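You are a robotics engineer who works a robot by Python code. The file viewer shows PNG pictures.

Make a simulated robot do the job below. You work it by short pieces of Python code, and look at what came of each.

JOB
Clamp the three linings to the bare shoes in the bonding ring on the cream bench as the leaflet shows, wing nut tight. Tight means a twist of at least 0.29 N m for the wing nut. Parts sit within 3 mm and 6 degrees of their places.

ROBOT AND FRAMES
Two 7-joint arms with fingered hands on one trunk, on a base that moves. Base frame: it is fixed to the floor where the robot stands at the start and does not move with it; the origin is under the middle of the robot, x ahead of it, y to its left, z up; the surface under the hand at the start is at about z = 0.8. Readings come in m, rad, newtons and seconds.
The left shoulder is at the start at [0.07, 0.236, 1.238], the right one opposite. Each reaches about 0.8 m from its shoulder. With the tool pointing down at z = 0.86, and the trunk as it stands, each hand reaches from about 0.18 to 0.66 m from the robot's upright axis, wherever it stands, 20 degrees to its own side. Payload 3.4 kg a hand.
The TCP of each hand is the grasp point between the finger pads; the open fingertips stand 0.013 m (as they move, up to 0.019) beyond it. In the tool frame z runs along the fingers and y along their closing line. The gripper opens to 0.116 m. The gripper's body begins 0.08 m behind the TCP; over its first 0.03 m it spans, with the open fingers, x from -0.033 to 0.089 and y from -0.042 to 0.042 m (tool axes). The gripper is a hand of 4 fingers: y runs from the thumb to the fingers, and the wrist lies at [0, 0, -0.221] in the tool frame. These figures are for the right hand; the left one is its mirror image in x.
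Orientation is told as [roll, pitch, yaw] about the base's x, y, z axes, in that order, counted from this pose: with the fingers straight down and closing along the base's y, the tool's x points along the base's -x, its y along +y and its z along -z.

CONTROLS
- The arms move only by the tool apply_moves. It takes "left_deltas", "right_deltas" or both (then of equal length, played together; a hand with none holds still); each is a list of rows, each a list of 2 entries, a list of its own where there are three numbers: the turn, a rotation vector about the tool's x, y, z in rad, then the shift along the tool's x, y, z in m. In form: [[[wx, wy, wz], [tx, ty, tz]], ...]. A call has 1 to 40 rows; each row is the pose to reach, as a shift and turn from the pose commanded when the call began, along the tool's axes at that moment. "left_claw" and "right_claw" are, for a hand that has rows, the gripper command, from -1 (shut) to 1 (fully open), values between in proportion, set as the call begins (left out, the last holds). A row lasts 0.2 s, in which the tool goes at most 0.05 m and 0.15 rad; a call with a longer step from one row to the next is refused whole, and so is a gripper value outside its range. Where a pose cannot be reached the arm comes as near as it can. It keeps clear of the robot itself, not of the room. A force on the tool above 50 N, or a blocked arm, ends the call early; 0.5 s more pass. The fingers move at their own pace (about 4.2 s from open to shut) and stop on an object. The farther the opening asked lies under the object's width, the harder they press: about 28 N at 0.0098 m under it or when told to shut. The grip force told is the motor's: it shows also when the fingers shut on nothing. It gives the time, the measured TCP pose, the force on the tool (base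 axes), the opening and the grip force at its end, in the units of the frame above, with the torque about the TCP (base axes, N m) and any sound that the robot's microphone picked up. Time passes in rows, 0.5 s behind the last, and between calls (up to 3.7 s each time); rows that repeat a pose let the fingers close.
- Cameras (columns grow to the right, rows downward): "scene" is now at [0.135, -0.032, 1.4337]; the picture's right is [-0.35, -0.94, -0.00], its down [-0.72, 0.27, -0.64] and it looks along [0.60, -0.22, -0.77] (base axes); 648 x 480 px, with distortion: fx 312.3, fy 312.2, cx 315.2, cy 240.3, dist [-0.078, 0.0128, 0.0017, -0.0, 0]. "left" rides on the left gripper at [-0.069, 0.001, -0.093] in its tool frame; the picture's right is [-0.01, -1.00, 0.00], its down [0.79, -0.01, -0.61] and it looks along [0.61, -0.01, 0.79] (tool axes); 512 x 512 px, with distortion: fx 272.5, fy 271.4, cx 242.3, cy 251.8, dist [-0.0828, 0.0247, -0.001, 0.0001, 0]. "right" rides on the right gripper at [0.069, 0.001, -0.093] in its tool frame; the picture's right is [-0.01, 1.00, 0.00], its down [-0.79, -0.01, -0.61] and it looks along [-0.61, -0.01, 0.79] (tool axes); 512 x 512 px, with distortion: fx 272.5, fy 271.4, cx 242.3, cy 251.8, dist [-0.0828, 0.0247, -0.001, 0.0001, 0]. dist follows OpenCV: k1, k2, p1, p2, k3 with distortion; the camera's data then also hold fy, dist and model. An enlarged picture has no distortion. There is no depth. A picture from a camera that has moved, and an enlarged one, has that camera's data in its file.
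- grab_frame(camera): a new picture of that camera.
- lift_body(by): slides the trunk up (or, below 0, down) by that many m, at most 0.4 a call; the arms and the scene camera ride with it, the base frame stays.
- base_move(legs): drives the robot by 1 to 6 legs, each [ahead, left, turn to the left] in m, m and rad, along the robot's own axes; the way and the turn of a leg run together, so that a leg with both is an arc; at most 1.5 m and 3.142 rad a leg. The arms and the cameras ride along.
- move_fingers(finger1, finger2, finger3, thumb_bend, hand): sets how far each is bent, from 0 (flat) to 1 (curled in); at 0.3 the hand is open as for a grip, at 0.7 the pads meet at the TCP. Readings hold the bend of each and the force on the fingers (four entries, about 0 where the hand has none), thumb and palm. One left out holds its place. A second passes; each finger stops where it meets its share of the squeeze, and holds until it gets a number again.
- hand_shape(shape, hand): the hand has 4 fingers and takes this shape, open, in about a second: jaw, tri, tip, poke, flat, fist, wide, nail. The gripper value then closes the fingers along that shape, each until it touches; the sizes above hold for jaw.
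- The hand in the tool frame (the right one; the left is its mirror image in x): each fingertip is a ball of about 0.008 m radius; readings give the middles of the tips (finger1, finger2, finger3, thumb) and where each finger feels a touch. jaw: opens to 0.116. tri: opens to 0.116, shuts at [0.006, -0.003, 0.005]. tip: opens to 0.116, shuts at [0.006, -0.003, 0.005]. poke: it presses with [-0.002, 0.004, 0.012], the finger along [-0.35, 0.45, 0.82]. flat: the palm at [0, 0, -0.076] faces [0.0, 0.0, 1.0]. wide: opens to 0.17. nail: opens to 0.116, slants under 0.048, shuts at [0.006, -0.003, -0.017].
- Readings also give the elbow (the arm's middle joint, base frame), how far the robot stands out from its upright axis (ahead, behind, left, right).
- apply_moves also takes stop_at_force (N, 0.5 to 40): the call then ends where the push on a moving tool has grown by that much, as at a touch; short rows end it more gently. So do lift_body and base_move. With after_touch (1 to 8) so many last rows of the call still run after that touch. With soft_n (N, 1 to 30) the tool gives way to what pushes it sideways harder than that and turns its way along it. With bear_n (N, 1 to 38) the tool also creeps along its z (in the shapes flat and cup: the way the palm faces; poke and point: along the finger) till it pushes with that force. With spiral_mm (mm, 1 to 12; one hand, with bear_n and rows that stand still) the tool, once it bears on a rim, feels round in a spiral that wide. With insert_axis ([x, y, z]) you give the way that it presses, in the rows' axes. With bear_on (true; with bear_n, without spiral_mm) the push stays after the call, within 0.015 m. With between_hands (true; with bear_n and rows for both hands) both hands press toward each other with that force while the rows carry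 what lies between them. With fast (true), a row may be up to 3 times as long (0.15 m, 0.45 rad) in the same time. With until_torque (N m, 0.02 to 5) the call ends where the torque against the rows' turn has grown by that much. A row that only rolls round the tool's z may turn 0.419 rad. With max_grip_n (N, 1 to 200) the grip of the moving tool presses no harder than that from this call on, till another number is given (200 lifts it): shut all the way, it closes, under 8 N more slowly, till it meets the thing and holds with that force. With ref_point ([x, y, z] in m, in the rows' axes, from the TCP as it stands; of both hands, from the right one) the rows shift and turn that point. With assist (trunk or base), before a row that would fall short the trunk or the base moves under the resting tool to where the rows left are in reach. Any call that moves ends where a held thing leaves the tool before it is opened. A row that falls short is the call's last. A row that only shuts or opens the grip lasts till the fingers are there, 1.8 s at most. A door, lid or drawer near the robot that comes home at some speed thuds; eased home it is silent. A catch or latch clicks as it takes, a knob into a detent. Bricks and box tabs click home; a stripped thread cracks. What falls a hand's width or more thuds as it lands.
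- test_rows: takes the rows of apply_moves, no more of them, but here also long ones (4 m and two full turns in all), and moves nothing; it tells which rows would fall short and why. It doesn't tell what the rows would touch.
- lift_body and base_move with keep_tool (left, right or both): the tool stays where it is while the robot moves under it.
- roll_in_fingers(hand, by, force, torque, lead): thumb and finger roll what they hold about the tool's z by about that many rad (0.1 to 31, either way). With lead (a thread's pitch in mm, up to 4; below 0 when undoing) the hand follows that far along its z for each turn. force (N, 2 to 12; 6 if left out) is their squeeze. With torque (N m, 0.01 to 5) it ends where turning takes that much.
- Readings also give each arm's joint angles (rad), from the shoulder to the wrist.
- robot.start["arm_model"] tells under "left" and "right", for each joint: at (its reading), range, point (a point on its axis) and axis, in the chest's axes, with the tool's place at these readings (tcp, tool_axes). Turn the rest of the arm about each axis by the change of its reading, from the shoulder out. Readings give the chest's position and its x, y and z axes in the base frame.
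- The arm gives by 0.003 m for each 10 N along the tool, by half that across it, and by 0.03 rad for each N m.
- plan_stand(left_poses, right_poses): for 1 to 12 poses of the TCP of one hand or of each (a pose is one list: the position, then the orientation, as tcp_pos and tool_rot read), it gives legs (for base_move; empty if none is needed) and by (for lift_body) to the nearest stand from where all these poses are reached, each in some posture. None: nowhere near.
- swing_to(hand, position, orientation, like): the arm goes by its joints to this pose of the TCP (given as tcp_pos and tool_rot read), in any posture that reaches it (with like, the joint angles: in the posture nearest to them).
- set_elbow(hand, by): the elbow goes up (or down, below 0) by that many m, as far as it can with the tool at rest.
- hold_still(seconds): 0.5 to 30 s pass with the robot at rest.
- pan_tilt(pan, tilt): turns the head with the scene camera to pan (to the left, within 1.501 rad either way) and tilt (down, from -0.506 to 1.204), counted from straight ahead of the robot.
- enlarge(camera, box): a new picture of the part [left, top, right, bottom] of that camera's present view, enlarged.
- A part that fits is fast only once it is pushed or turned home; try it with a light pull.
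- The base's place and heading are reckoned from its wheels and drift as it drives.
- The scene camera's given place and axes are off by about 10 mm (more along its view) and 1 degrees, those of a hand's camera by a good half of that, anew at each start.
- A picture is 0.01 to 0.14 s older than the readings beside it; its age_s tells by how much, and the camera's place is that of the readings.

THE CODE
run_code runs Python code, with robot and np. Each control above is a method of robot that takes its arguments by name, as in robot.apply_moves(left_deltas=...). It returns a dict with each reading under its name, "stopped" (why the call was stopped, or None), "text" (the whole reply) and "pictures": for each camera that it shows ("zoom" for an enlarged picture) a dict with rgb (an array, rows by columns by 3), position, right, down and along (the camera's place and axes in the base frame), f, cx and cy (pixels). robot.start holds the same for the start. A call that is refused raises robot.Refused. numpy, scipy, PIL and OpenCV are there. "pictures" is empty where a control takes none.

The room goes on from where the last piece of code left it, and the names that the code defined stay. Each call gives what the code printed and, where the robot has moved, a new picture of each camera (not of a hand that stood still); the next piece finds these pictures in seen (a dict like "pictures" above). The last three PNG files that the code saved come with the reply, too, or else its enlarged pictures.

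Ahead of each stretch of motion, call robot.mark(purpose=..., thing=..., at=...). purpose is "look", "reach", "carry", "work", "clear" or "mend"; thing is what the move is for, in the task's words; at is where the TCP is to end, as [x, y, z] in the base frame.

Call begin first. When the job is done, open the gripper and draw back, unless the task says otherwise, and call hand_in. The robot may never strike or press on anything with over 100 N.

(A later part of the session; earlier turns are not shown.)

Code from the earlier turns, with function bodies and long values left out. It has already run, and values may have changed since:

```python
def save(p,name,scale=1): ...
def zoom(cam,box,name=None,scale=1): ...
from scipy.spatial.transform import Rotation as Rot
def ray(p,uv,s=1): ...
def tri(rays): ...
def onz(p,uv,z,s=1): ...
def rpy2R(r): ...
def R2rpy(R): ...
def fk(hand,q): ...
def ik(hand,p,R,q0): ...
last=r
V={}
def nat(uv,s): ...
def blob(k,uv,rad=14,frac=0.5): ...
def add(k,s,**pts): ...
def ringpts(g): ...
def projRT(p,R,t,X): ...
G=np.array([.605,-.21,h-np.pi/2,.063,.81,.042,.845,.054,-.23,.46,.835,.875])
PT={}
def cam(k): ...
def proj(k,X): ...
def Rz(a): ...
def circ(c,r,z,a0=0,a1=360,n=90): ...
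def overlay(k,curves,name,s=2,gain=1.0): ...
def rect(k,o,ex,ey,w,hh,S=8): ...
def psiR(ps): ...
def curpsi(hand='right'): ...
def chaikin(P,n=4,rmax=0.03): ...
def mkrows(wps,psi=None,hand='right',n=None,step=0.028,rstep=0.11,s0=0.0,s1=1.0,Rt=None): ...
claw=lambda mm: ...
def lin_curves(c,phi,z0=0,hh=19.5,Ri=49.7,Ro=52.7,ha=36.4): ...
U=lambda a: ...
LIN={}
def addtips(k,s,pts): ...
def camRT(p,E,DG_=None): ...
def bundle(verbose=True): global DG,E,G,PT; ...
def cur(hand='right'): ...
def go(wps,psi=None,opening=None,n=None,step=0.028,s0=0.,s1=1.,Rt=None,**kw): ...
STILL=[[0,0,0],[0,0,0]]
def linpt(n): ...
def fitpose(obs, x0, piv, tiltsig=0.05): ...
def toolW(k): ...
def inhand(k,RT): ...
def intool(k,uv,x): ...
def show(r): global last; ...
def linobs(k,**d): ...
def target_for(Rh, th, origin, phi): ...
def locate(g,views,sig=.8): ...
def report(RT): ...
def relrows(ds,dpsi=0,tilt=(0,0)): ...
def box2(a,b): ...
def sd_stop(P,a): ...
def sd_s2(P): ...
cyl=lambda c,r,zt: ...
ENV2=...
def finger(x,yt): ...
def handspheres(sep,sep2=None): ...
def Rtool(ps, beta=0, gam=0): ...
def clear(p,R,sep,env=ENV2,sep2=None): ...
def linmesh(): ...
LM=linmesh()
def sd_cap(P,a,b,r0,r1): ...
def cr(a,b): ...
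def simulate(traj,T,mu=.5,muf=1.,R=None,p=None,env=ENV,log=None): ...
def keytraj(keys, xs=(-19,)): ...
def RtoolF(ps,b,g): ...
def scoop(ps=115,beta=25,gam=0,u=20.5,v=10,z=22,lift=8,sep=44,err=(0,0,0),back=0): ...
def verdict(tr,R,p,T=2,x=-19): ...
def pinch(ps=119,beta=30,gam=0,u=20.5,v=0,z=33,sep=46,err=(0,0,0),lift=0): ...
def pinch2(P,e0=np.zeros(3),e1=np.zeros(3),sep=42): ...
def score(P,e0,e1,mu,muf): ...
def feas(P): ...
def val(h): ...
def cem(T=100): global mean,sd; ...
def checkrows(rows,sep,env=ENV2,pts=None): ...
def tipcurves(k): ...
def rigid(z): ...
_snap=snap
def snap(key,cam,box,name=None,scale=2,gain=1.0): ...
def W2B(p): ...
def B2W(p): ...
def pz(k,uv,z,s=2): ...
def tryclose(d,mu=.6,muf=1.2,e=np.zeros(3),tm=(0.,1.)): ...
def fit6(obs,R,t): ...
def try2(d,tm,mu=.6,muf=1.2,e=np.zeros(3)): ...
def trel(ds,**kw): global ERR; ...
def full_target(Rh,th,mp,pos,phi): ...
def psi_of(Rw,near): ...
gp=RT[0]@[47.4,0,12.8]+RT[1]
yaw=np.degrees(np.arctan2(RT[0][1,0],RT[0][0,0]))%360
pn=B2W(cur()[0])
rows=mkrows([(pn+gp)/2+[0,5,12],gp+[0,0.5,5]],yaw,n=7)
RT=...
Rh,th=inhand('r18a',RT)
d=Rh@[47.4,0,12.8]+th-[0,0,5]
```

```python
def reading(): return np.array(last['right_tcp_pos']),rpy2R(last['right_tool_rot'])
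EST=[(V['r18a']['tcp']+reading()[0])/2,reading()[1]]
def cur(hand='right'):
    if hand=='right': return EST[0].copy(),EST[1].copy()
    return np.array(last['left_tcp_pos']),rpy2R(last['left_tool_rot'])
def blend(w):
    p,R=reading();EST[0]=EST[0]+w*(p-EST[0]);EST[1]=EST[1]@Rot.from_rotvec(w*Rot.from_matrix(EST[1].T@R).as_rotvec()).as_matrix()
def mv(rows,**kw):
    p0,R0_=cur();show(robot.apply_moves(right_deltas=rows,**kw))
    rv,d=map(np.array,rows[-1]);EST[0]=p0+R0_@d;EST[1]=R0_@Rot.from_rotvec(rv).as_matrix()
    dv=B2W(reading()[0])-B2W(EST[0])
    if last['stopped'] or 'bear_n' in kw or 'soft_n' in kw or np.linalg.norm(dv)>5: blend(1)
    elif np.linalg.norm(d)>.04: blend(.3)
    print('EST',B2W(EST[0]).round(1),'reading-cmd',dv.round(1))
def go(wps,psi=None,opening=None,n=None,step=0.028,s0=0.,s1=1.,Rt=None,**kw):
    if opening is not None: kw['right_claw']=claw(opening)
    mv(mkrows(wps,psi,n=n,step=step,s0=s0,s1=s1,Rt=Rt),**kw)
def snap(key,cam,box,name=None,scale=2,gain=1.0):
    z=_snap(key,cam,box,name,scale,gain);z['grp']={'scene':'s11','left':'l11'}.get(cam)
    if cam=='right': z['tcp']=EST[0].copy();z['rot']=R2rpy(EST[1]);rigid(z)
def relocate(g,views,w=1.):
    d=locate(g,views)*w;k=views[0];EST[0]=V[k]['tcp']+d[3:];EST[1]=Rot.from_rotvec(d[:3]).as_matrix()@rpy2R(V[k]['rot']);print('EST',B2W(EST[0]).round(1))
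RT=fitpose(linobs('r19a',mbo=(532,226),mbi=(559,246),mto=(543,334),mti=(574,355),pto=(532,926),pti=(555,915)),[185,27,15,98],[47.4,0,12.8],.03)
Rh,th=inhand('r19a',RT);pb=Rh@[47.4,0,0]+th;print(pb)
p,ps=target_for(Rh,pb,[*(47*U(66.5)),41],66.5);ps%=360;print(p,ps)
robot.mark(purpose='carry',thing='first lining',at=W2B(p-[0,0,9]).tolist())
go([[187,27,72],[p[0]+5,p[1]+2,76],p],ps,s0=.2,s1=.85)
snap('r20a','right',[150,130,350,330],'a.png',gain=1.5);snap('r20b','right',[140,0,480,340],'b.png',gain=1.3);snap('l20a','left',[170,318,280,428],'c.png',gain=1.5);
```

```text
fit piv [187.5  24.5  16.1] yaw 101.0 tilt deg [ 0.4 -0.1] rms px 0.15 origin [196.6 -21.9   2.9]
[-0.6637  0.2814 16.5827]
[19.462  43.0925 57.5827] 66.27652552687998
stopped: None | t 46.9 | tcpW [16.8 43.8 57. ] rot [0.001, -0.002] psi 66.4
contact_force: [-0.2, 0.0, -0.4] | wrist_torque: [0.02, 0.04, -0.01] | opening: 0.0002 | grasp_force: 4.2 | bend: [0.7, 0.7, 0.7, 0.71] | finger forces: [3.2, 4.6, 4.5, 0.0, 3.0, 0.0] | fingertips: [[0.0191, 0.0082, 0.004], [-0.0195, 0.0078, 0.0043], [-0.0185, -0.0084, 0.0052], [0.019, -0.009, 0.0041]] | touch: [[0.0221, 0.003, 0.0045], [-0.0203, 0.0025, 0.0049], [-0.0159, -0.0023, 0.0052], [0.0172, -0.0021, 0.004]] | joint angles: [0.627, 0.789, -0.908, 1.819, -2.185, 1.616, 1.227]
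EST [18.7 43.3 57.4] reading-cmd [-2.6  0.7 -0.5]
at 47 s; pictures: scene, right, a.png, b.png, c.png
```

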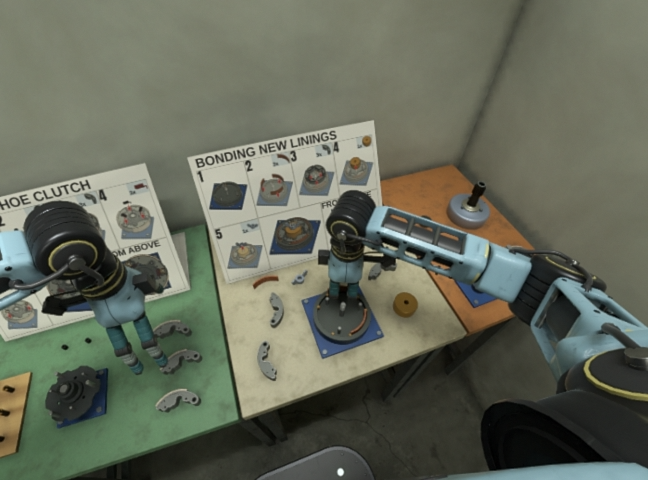

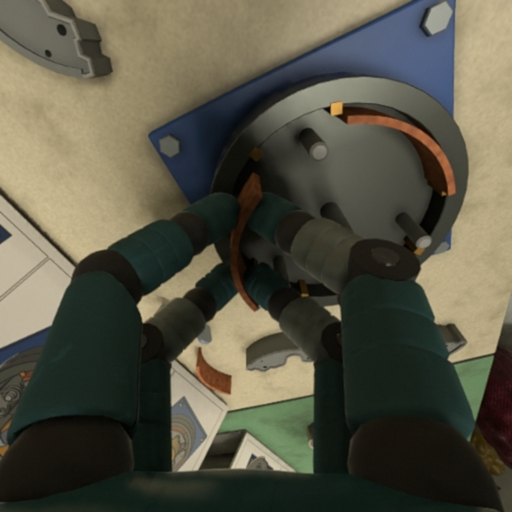

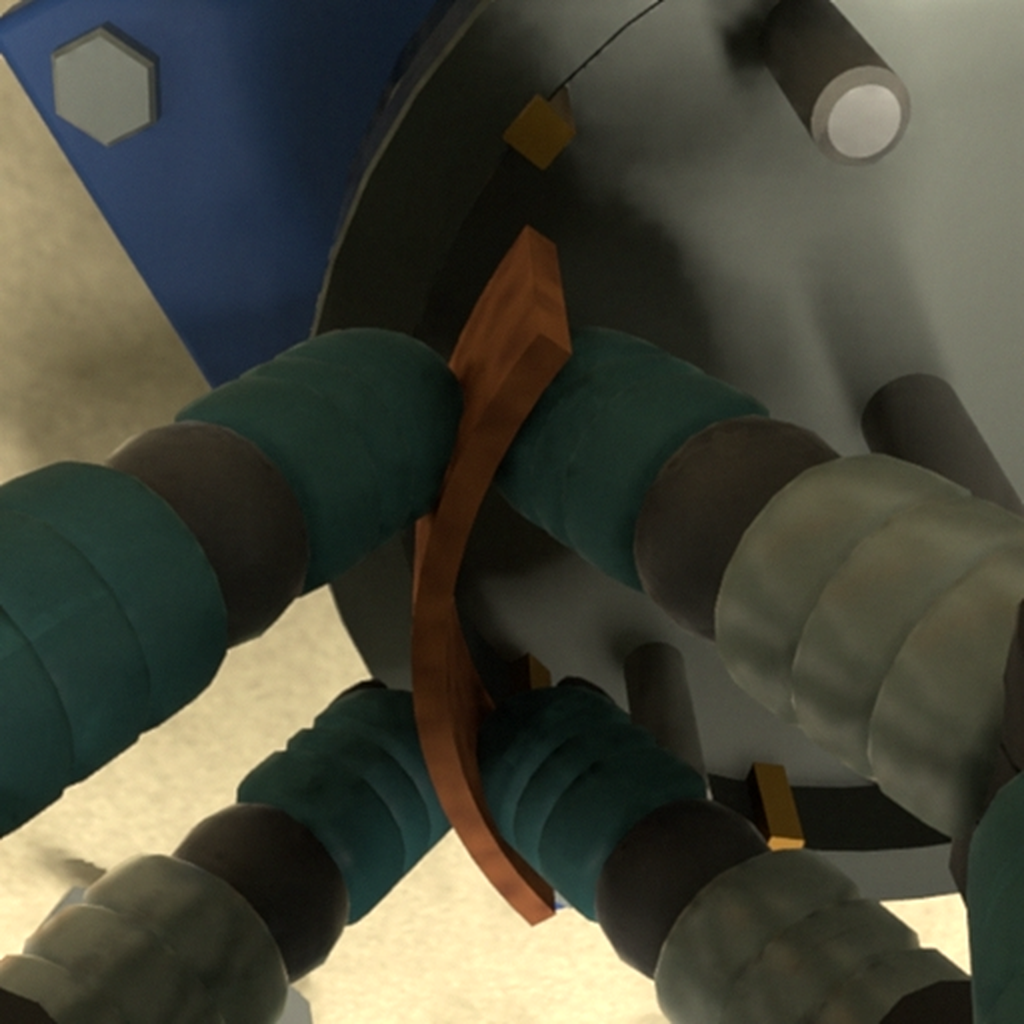

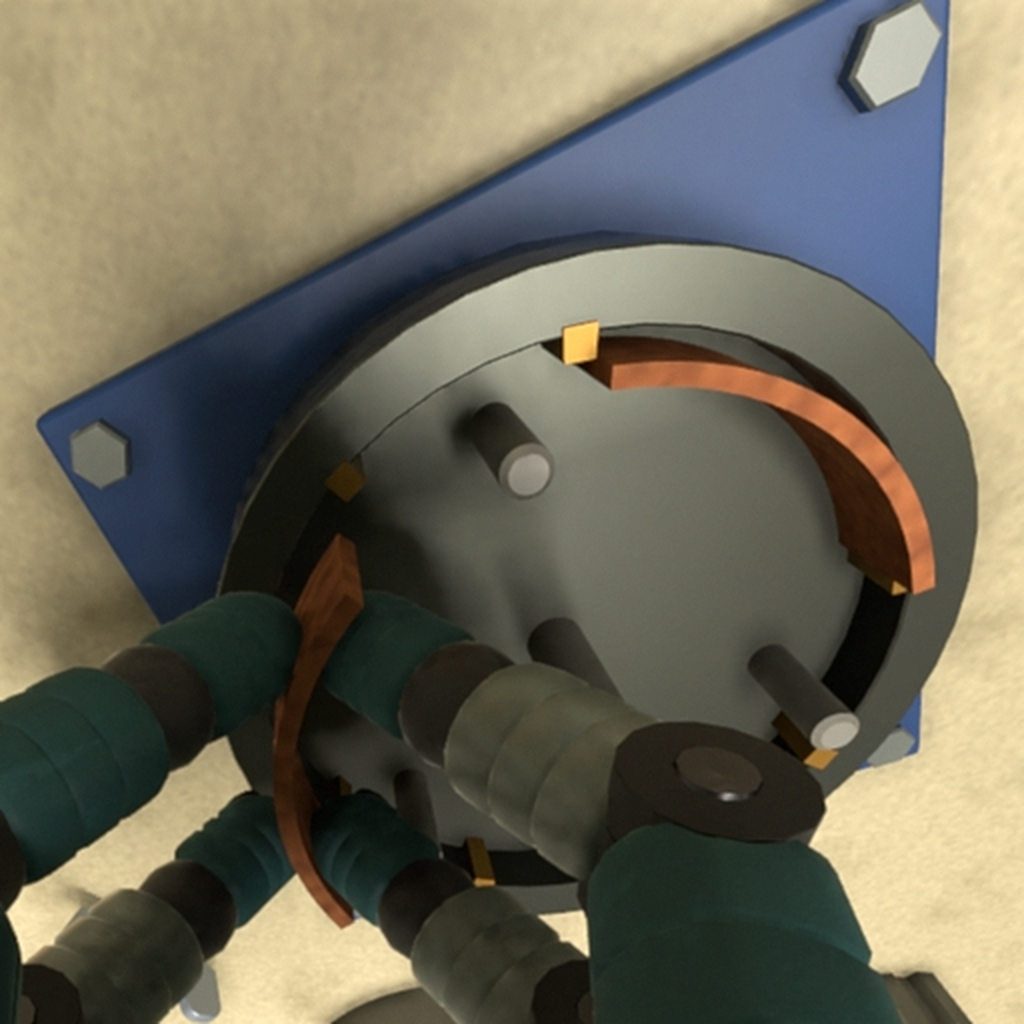

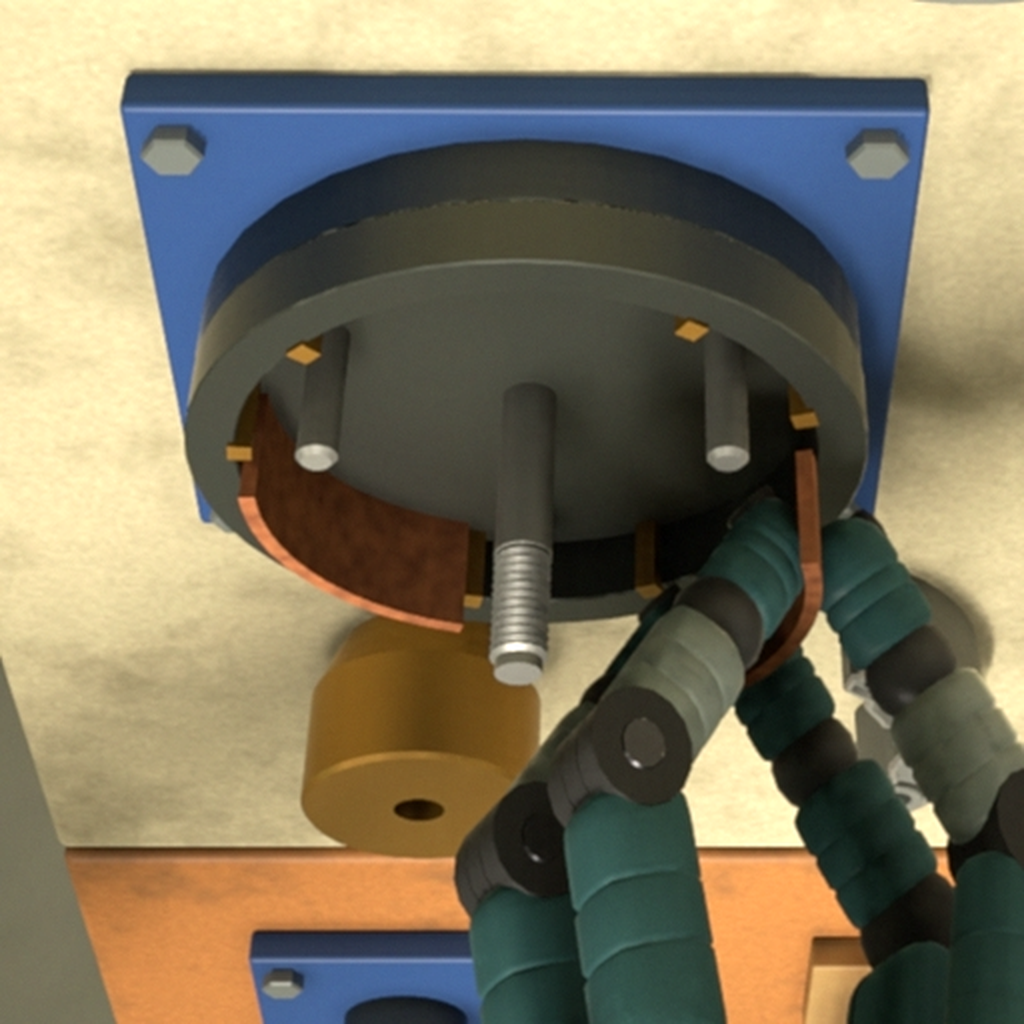

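```python
add('r20a',2,bBR=(101,87),s2=(540,132),pB=(864,120))
add('r20b',2,bFR=(895,56),s1=(581,343),pC=(837,732),s4=(484,883))
add('l20a',2,bFL=(173,157),bBL=(878,160),pC=(316,459),pA=(728,461),stud=(518,672),s5=(303,354),s6=(239,453),s4=(691,329),s3=(805,420))
relocate('r20',['r20a','r20b']);locate('l20',['l20a'],.5)
RT=fitpose(linobs('r20a',mbo=(528,225),mbi=(555,245),mto=(540,333),mti=(571,354),pto=(532,925),pti=(555,914))+linobs('l20a',pbo=(814,450),pbi=(795,451),pto=(821,564),pti=(801,566)),[19,43,41,66],[47.4,0,0],0.05)
report(RT)
```

```text
r20 [4.6 0.9 1.7 0.4 2.4 0.7] res [ 0.7  0.4  0.1  0.4 -0.6 -0.7  0.5 -0.5  0.7  0.4 -0.9 -1.  -0.7  1.7]
EST [16.3 42.8 58.1]
l20 [-0.2 -0.2 -0.1  0.7  0.1 -0.2] res [ 0.2 -0.2 -0.1  0.2  0.3  1.1 -0.1 -0.4 -0.2  0.3 -0.  -0.4 -0.1 -0.3  0.1 -0.3 -0.  -0.1]
fit piv [15.4 43.1 41.2] yaw 66.7 tilt deg [0.3 0.1] rms px 0.75 origin [-3.3 -0.5 41. ]
mbo r 49.4 ang 32.2 z 41.1
pbo r 52.9 ang 106.5 z 41.3
apex r 50.8 tcp [16.3 42.8 58.1]
at 47 s; pictures: none, as the robot has not moved
```

```python
mv(relrows([[2.4,0,-1.2],[3.05,0,-3.2],[3.05,0,-6],[3.05,0,-9]]),stop_at_force=3)
snap('r21a','right',[150,130,350,330],'a.png',gain=1.8);snap('l21a','left',[170,318,280,428],'c.png',gain=1.5);
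```

```text
stopped: None | t 48.1 | tcpW [22.6 42.3 47.8] rot [0.002, 0.003] psi 66.4
contact_force: [0.4, 0.3, 2.2] | wrist_torque: [0.01, -0.02, 0.02] | opening: 0.0002 | grasp_force: 3.8 | bend: [0.7, 0.7, 0.7, 0.71] | finger forces: [3.3, 4.5, 6.3, 0.1, 2.9, 0.1] | fingertips: [[0.0191, 0.0082, 0.004], [-0.0188, 0.0081, 0.0047], [-0.0185, -0.0084, 0.0052], [0.019, -0.009, 0.0041]] | touch: [[0.0223, 0.0031, 0.0037], [-0.0206, 0.0013, 0.0048], [-0.0165, -0.0041, 0.0072], [0.0171, -0.0022, 0.0035]] | joint angles: [0.618, 0.791, -0.916, 1.799, -2.196, 1.597, 1.215]
EST [19.3 42.8 49.1] reading-cmd [ 3.2 -0.6 -1.3]
at 48 s; pictures: scene, right, a.png, c.png
```

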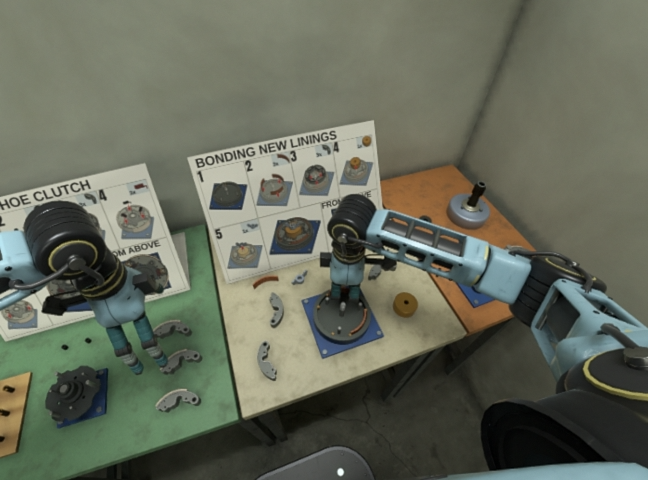

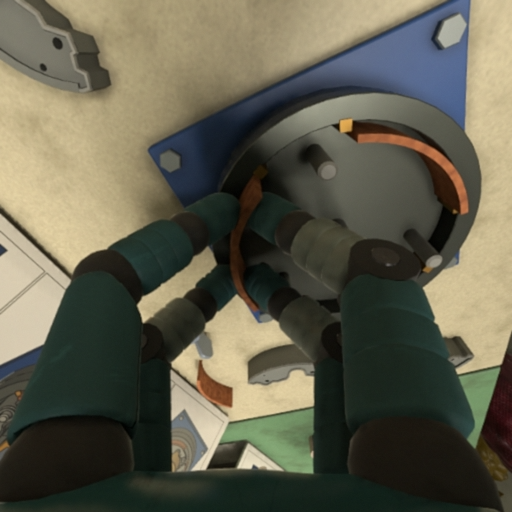

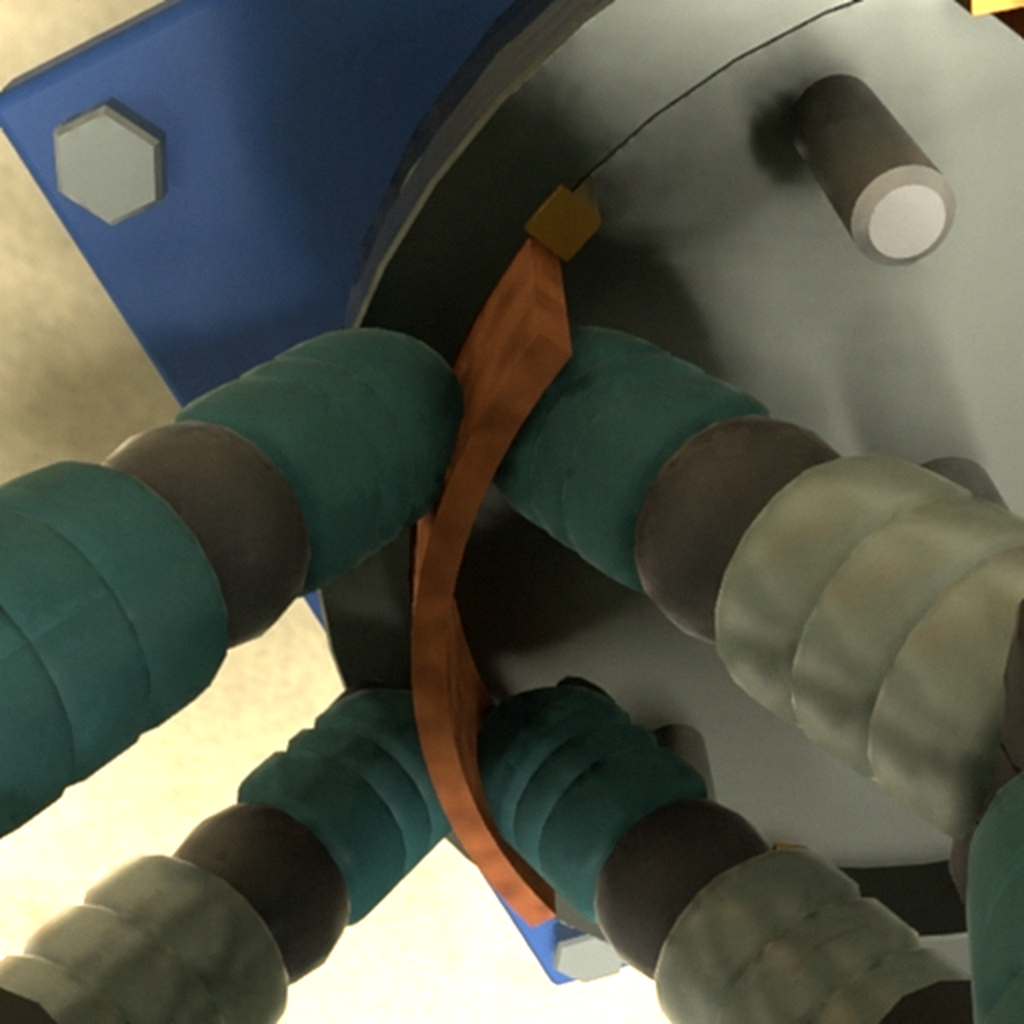

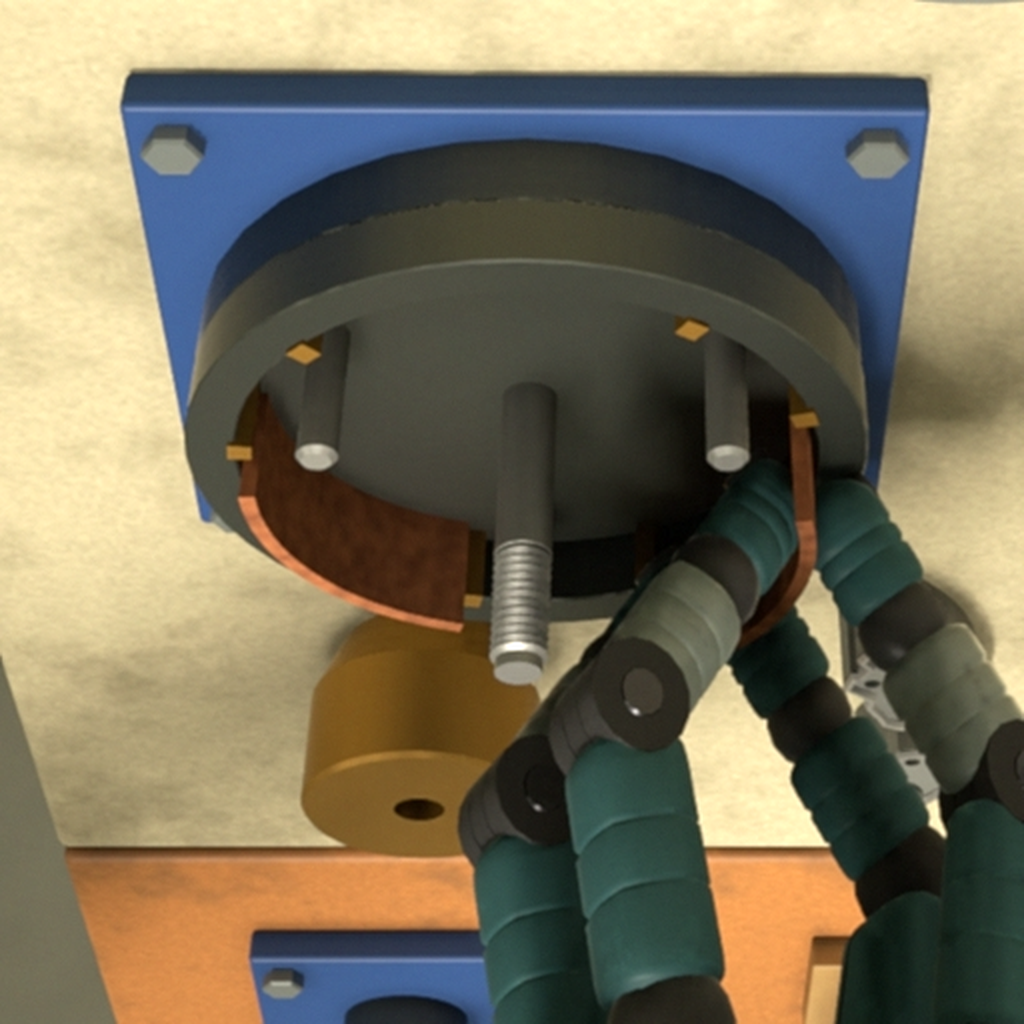

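```python
robot.mark(purpose='clear',thing='first lining',at=W2B([19,43,85]).tolist())
mv([STILL],right_claw=claw(10))
snap('l22a','left',[170,318,280,428],'c.png',gain=1.5)
for a,b in [((338,205),(313,181)),((181,189),(199,130)),((332,29),(416,48)),((156,156),(200,101))]:
    X,e=tri([ray(cam('s_B'),a,2),ray(cam('l_B'),b,2)]);print(B2W(X).round(1),e)
for n,a,b in [(1,'L1rt','L1lt')]:
    a,b=B2W(PT[a])[:2],B2W(PT[b])[:2];d=b-a;phi=(np.degrees(np.arctan2(d[1],d[0]))-90)%360;LIN[n]=((a+b)/2-41.3*U(phi),phi)
g1=LIN[1][0]+47.3*U(LIN[1][1]);print(g1,LIN[1][1],finger(19,15))
```

```text
stopped: None | t 49.4 | tcpW [22.6 41.7 47.3] rot [0.002, 0.003] psi 66.4
contact_force: [-0.1, -0.3, 2.1] | mean force: [0.06, 0.26, 1.06] | wrist_torque: [0.05, -0.03, 0.02] | opening: 0.0093 | grasp_force: 0.2 | bend: [0.67, 0.67, 0.67, 0.66] | finger forces: [0.0, 0.0, 1.4, 0.0, 0.1, 0.1] | fingertips: [[0.019, 0.0125, 0.0048], [-0.0187, 0.0115, 0.0053], [-0.0189, -0.0123, 0.0035], [0.0189, -0.0126, 0.0037]] | touch: [-, -, [-0.0152, -0.0143, 0.0132], -] | joint angles: [0.616, 0.791, -0.918, 1.799, -2.197, 1.597, 1.215]
EST [19.3 42.8 49.1] reading-cmd [ 3.2 -1.1 -1.8]
[-116.3  172.7   14.9] [np.float64(0.6), np.float64(0.6)]
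[-145.6  179.5   24.6] [np.float64(0.0), np.float64(0.0)]
[-109.3  191.8   45.7] [np.float64(0.1), np.float64(0.1)]
[-148.3  183.3   32.4] [np.float64(0.2), np.float64(0.2)]
[-136.034   145.4368] 92.71016727677102 [array([19., 15.,  5.]), array([ 19.    ,  42.6972, -40.187 ]), array([ 19.,  32., -84.])]
at 49 s; pictures: scene, right, c.png
```

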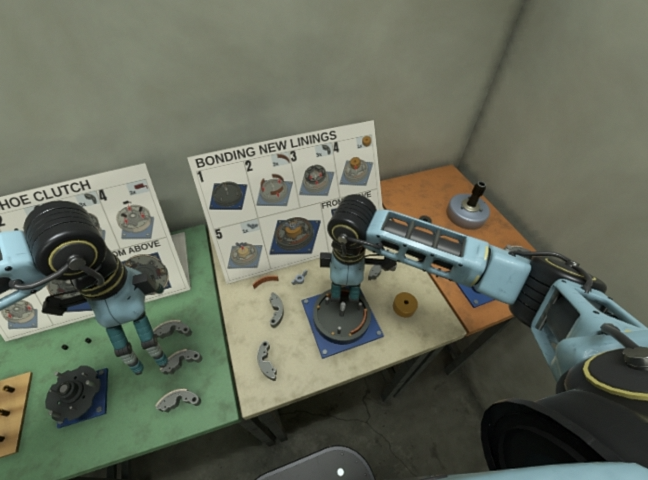

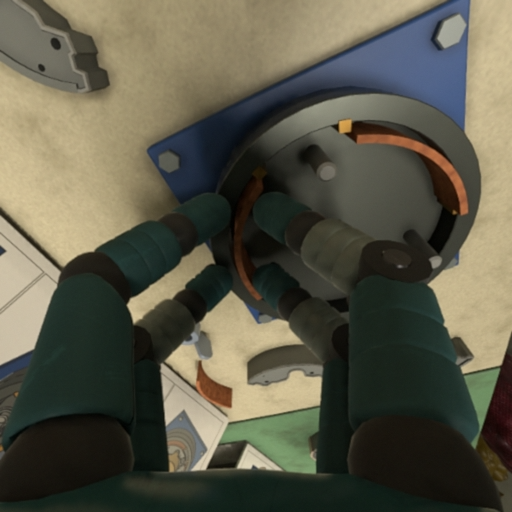

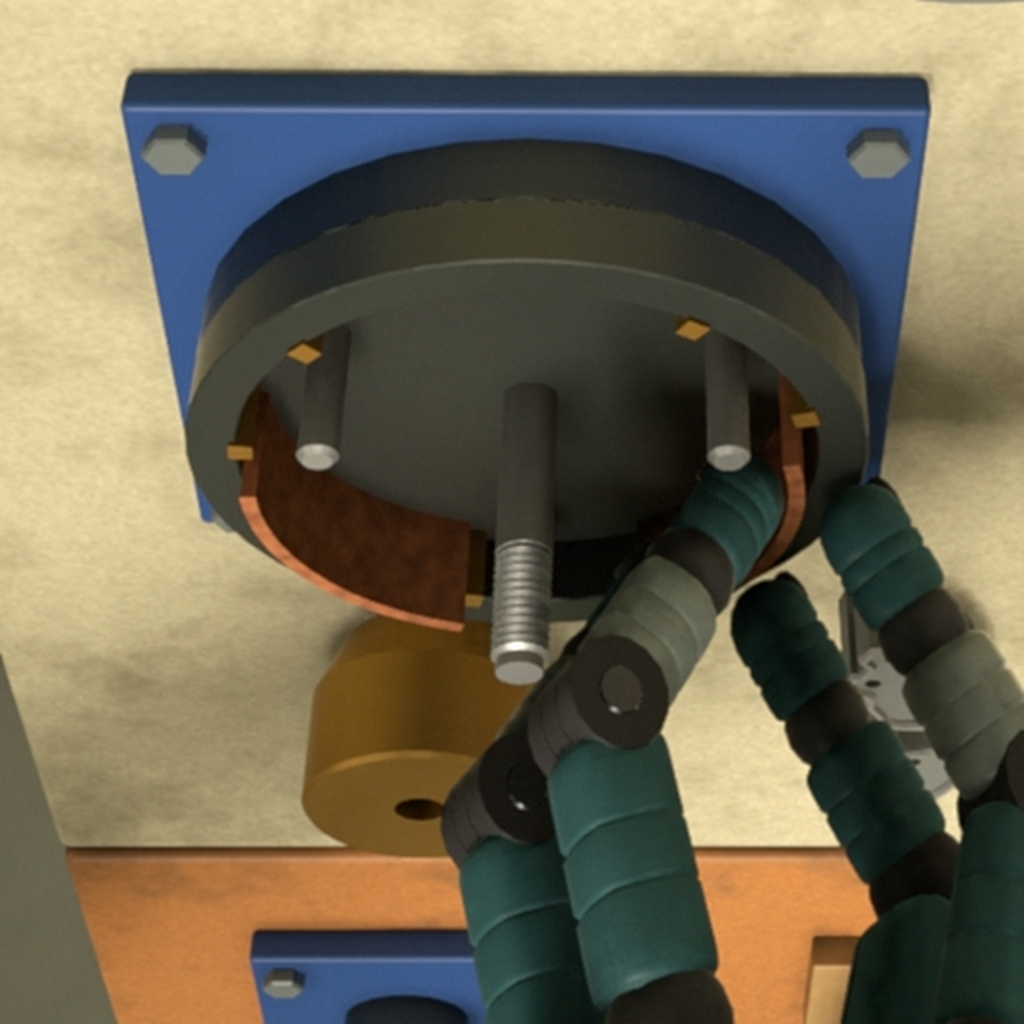

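```python
snap('r22a','right',[150,130,350,330],'a.png',gain=2.2);snap('s22a','scene',[308,282,378,346],'b.png',gain=1.6)
RT2=fitpose(linobs('s11a',mto=(672,661),mti=(669,649),pto=(819,428),pti=(807,427))+linobs('l11a',mto=(204,418),mti=(219,417),pti=(393,525))+linobs('r11a',mto=(660,912),mti=(648,902),pto=(640,653),pti=(626,657)),[27,-37,22,306],[47.4,0,0],0.01);report(RT2)
```

```text
fit piv [ 26.5 -36.6  22.8] yaw 307.2 tilt deg [-0.   0.1] rms px 0.65 origin [-2.1  1.2 22.8]
mbo r 51.3 ang 268.7 z 22.8
pbo r 50.1 ang 343.9 z 22.7
apex r 50.3 tcp [19.3 42.8 49.1]
at 49 s; pictures: a.png, b.png
```

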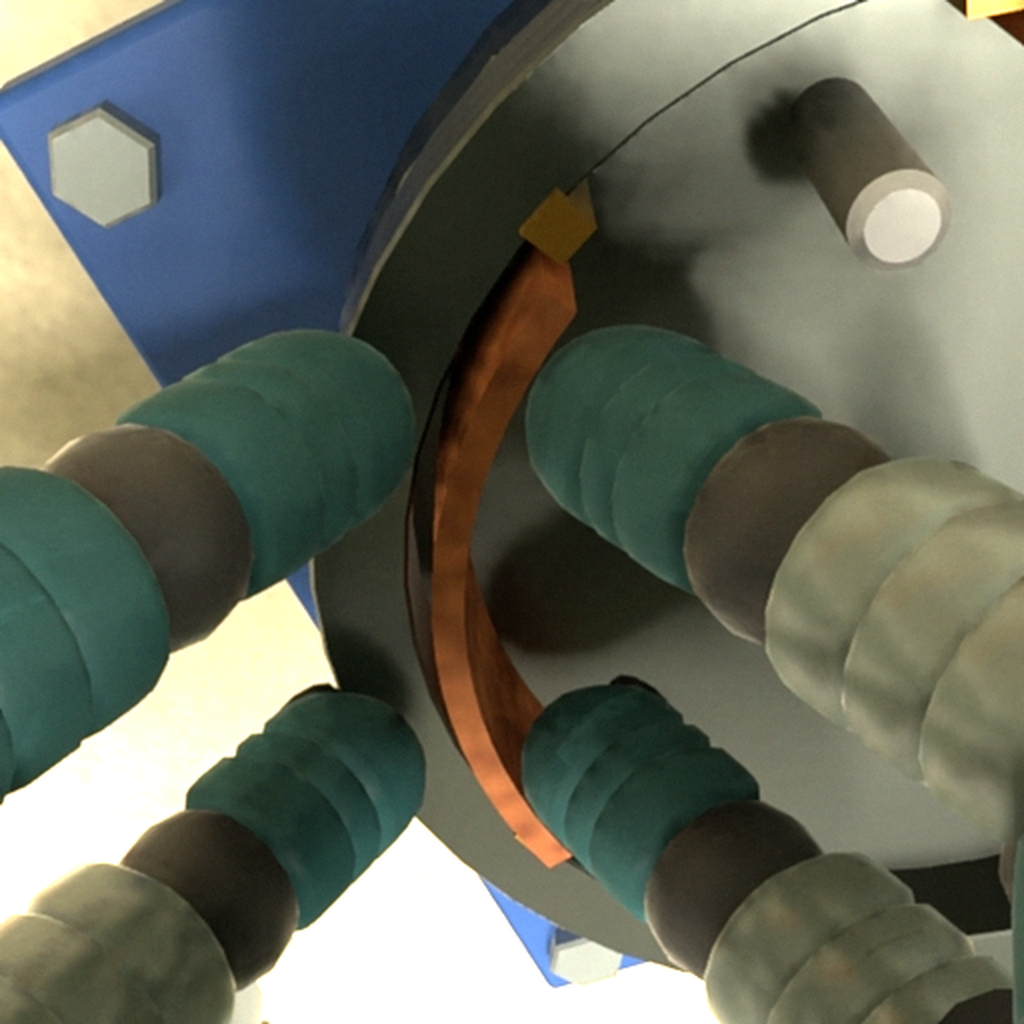

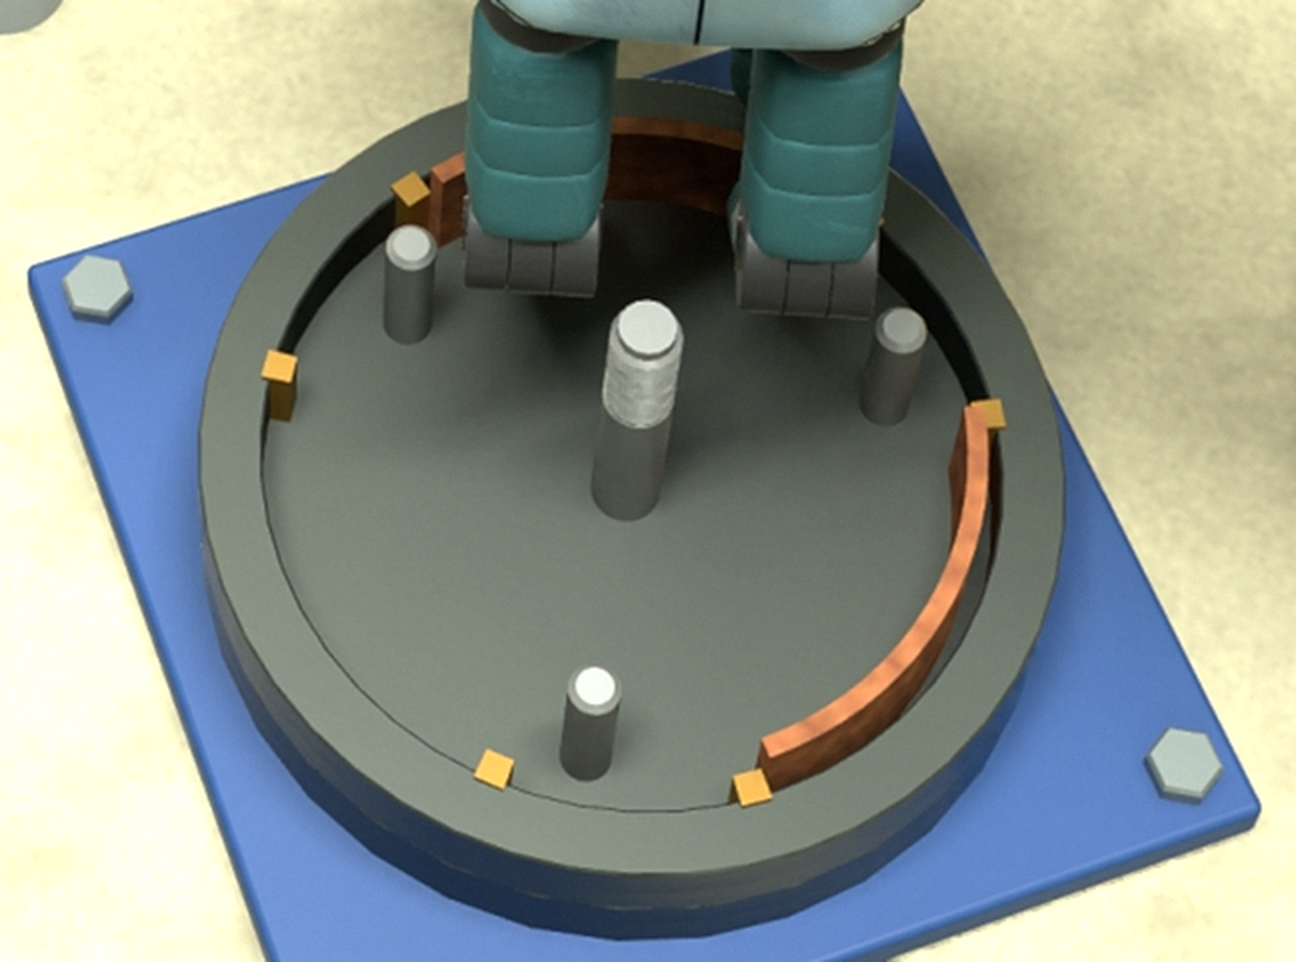

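```python
ENV2['leaf']=lambda P:(179.5+.585*(P[:,2]-24.6)-P[:,1])*.863
ENV2['nut']=cyl((-57,124.7),26,25);ENV2['shoe2']=cyl((-127,90),14,22.3)
RW=RtoolF(LIN[1][1],6,0);hp=np.r_[g1,15]-RW@[0,0,5]+[0,-1,27]
rows=mkrows([[18,45,85],hp+[10,-12,38],hp],LIN[1][1],Rt=Rz(G[2])@RW,s0=.15,s1=.85);print(checkrows(rows,29),clear(hp-[0,-1,27],RW,29))
tx=robot.test_rows(right_deltas=rows+mkrows([hp-[0,0,28]],LIN[1][1],Rt=Rz(G[2])@RW)[-1:])['text'];print(tx)
if tx.startswith('every'):
    robot.mark(purpose='reach',thing='third lining',at=W2B(hp-[0,0,27]).tolist())
    mv(rows,right_claw=claw(13))
    snap('r23a','right',[160,130,340,330],'a.png',gain=1.4);snap('s23a','scene',[308,282,378,346],'b.png',gain=1.3)
```

```text
{} {'table': 3.3, 'leaf': 4.1}
every row is in reach
right fingertips at the last pose, as now bent (base frame): [[0.768, -0.16, 0.808], [0.78, -0.124, 0.808], [0.804, -0.132, 0.812], [0.791, -0.167, 0.812]]
stopped: None | t 52.7 | tcpW [-134.   148.4   45.8] rot [-0.11, 0.008] psi 92.5
contact_force: [0.1, -0.8, -1.2] | wrist_torque: [0.01, 0.0, 0.04] | opening: 0.0138 | grasp_force: 0.2 | bend: [0.66, 0.65, 0.66, 0.65] | finger forces: [0.0, 0.0, 0.0, 0.1, 0.0, 0.0] | fingertips: [[0.0188, 0.0142, 0.0044], [-0.0196, 0.0149, 0.004], [-0.0189, -0.0142, 0.0045], [0.0191, -0.0141, 0.0039]] | joint angles: [0.942, 0.223, -1.138, 1.18, -2.318, 1.485, 0.805]
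EST [-134.   148.4   45.8] reading-cmd [ 2.   4.5 -1.1]
at 53 s; pictures: scene, right, a.png, b.png
```

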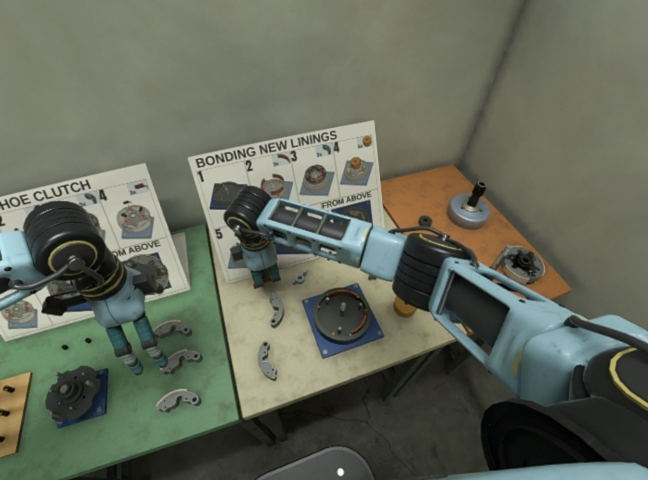

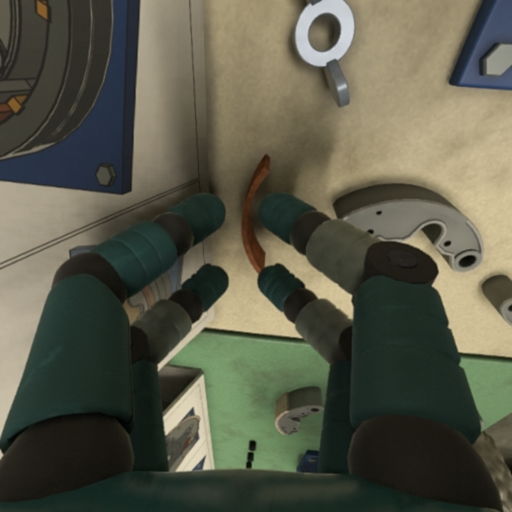

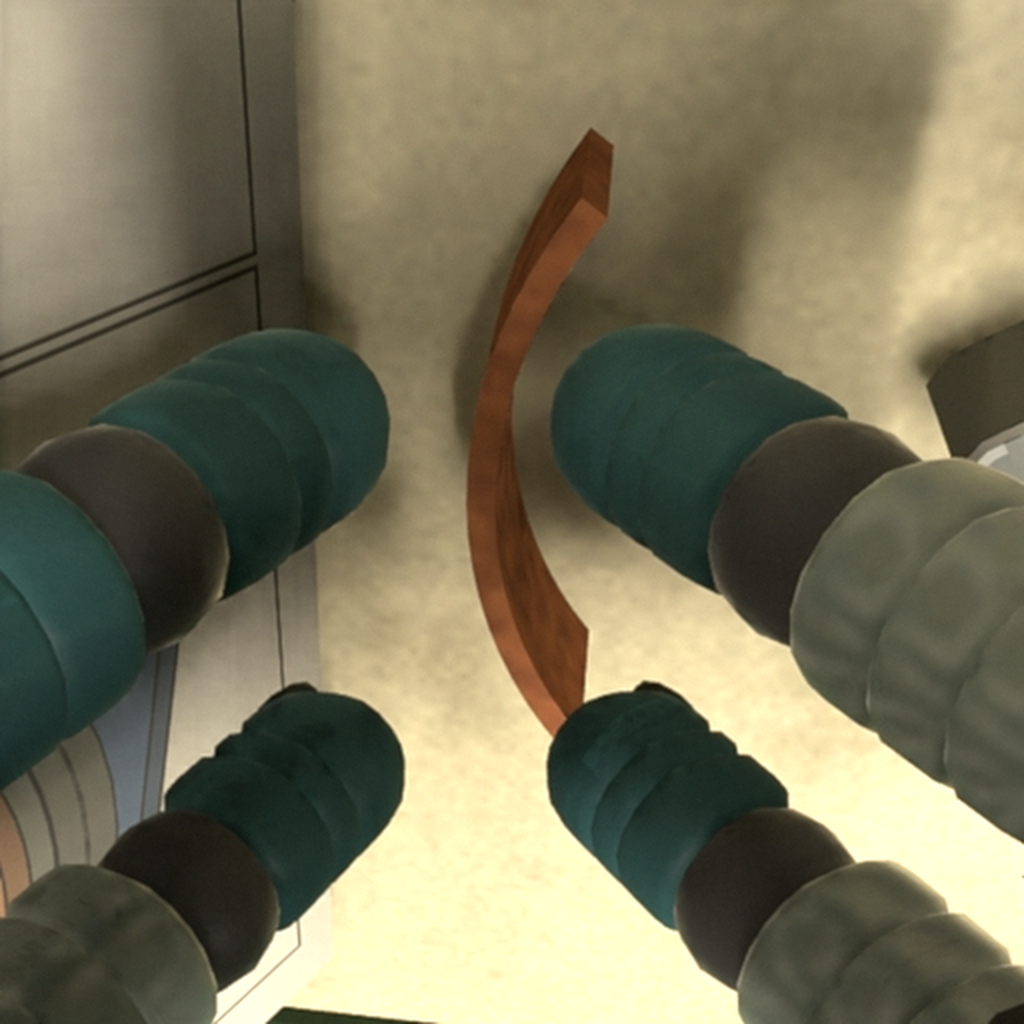

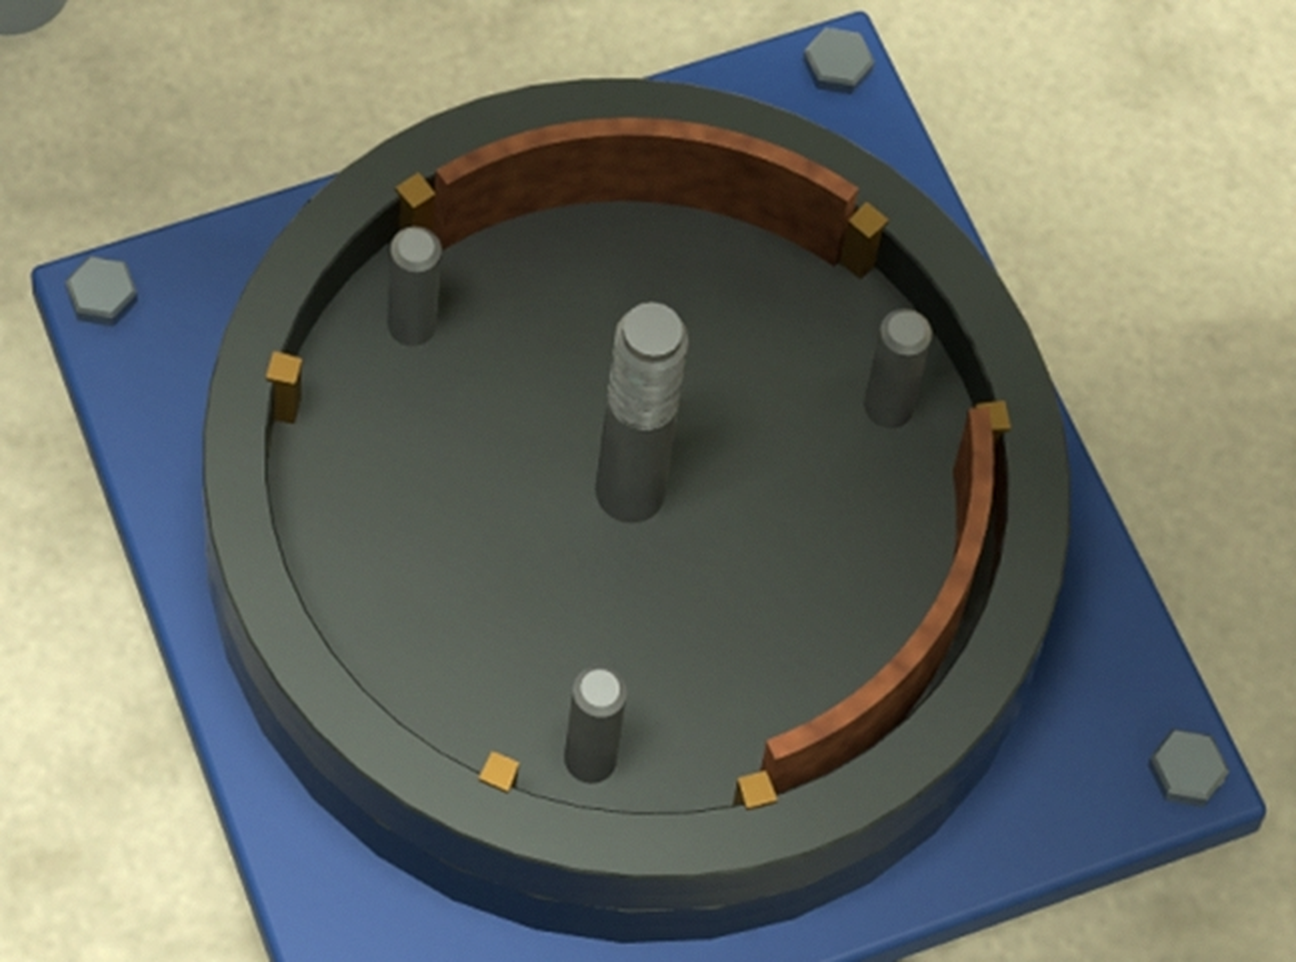

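```python
RT=fitpose(linobs('r23a',mbo=(591,127),mbi=(614,145),mto=(583,196),mti=(607,217),pbi=(588,630)),[*g1,15,93],[47.4,0,12.8],.003)
gp=RT[0]@[47.4,0,12.8]+RT[1];print(gp,g1)
gp[2]=(gp[2]+15)/2;tp=gp-RW@[0,0,5];pn=B2W(cur()[0])
go([[tp[0],tp[1],pn[2]-9],tp],LIN[1][1],Rt=Rz(G[2])@RW,n=6)
mv([STILL],right_claw=-1,max_grip_n=4)
snap('r24a','right',[160,130,340,330],'a.png',gain=1.6);
```

```text
fit piv [-134.5  146.4   14.9] yaw 92.4 tilt deg [0.  0.1] rms px 0.31 origin [-132.5   99.1    2. ]
[-134.5285  146.4133   14.8598] [-136.034   145.4368]
stopped: None | t 54.3 | tcpW [-134.8  143.3   20. ] rot [-0.101, 0.0] psi 92.5
contact_force: [-0.2, 0.2, 0.4] | wrist_torque: [0.02, 0.01, 0.02] | opening: 0.0138 | grasp_force: 0.0 | bend: [0.66, 0.65, 0.66, 0.65] | finger forces: [0.0, 0.1, 0.1, 0.1, 0.0, 0.0] | fingertips: [[0.0188, 0.0142, 0.0044], [-0.0196, 0.0149, 0.004], [-0.0189, -0.0142, 0.0045], [0.0191, -0.0141, 0.0039]] | joint angles: [0.909, 0.211, -1.155, 1.133, -2.327, 1.422, 0.791]
EST [-134.5  145.9   19.9] reading-cmd [-0.3 -2.6  0.1]
stopped: None | t 55.6 | tcpW [-134.7  143.4   20.1] rot [-0.102, 0.0] psi 92.5
contact_force: [0.5, 0.6, 0.1] | mean force: [0.23, -0.16, 0.16] | wrist_torque: [0.0, -0.01, 0.03] | opening: 0.0028 | grasp_force: 4.3 | bend: [0.7, 0.69, 0.7, 0.69] | finger forces: [3.3, 3.3, 3.5, 0.1, 3.1, 0.0] | fingertips: [[0.0191, 0.0071, 0.0039], [-0.0196, 0.0088, 0.0038], [-0.0186, -0.0072, 0.004], [0.0187, -0.0095, 0.004]] | touch: [[0.0214, 0.0014, 0.0037], [-0.022, 0.004, 0.0041], [-0.0162, -0.0011, 0.0043], [0.0171, -0.0027, 0.0037]] | joint angles: [0.909, 0.213, -1.155, 1.134, -2.327, 1.422, 0.791]
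EST [-134.5  145.9   19.9] reading-cmd [-0.2 -2.5  0.2]
at 56 s; pictures: scene, right, a.png
```

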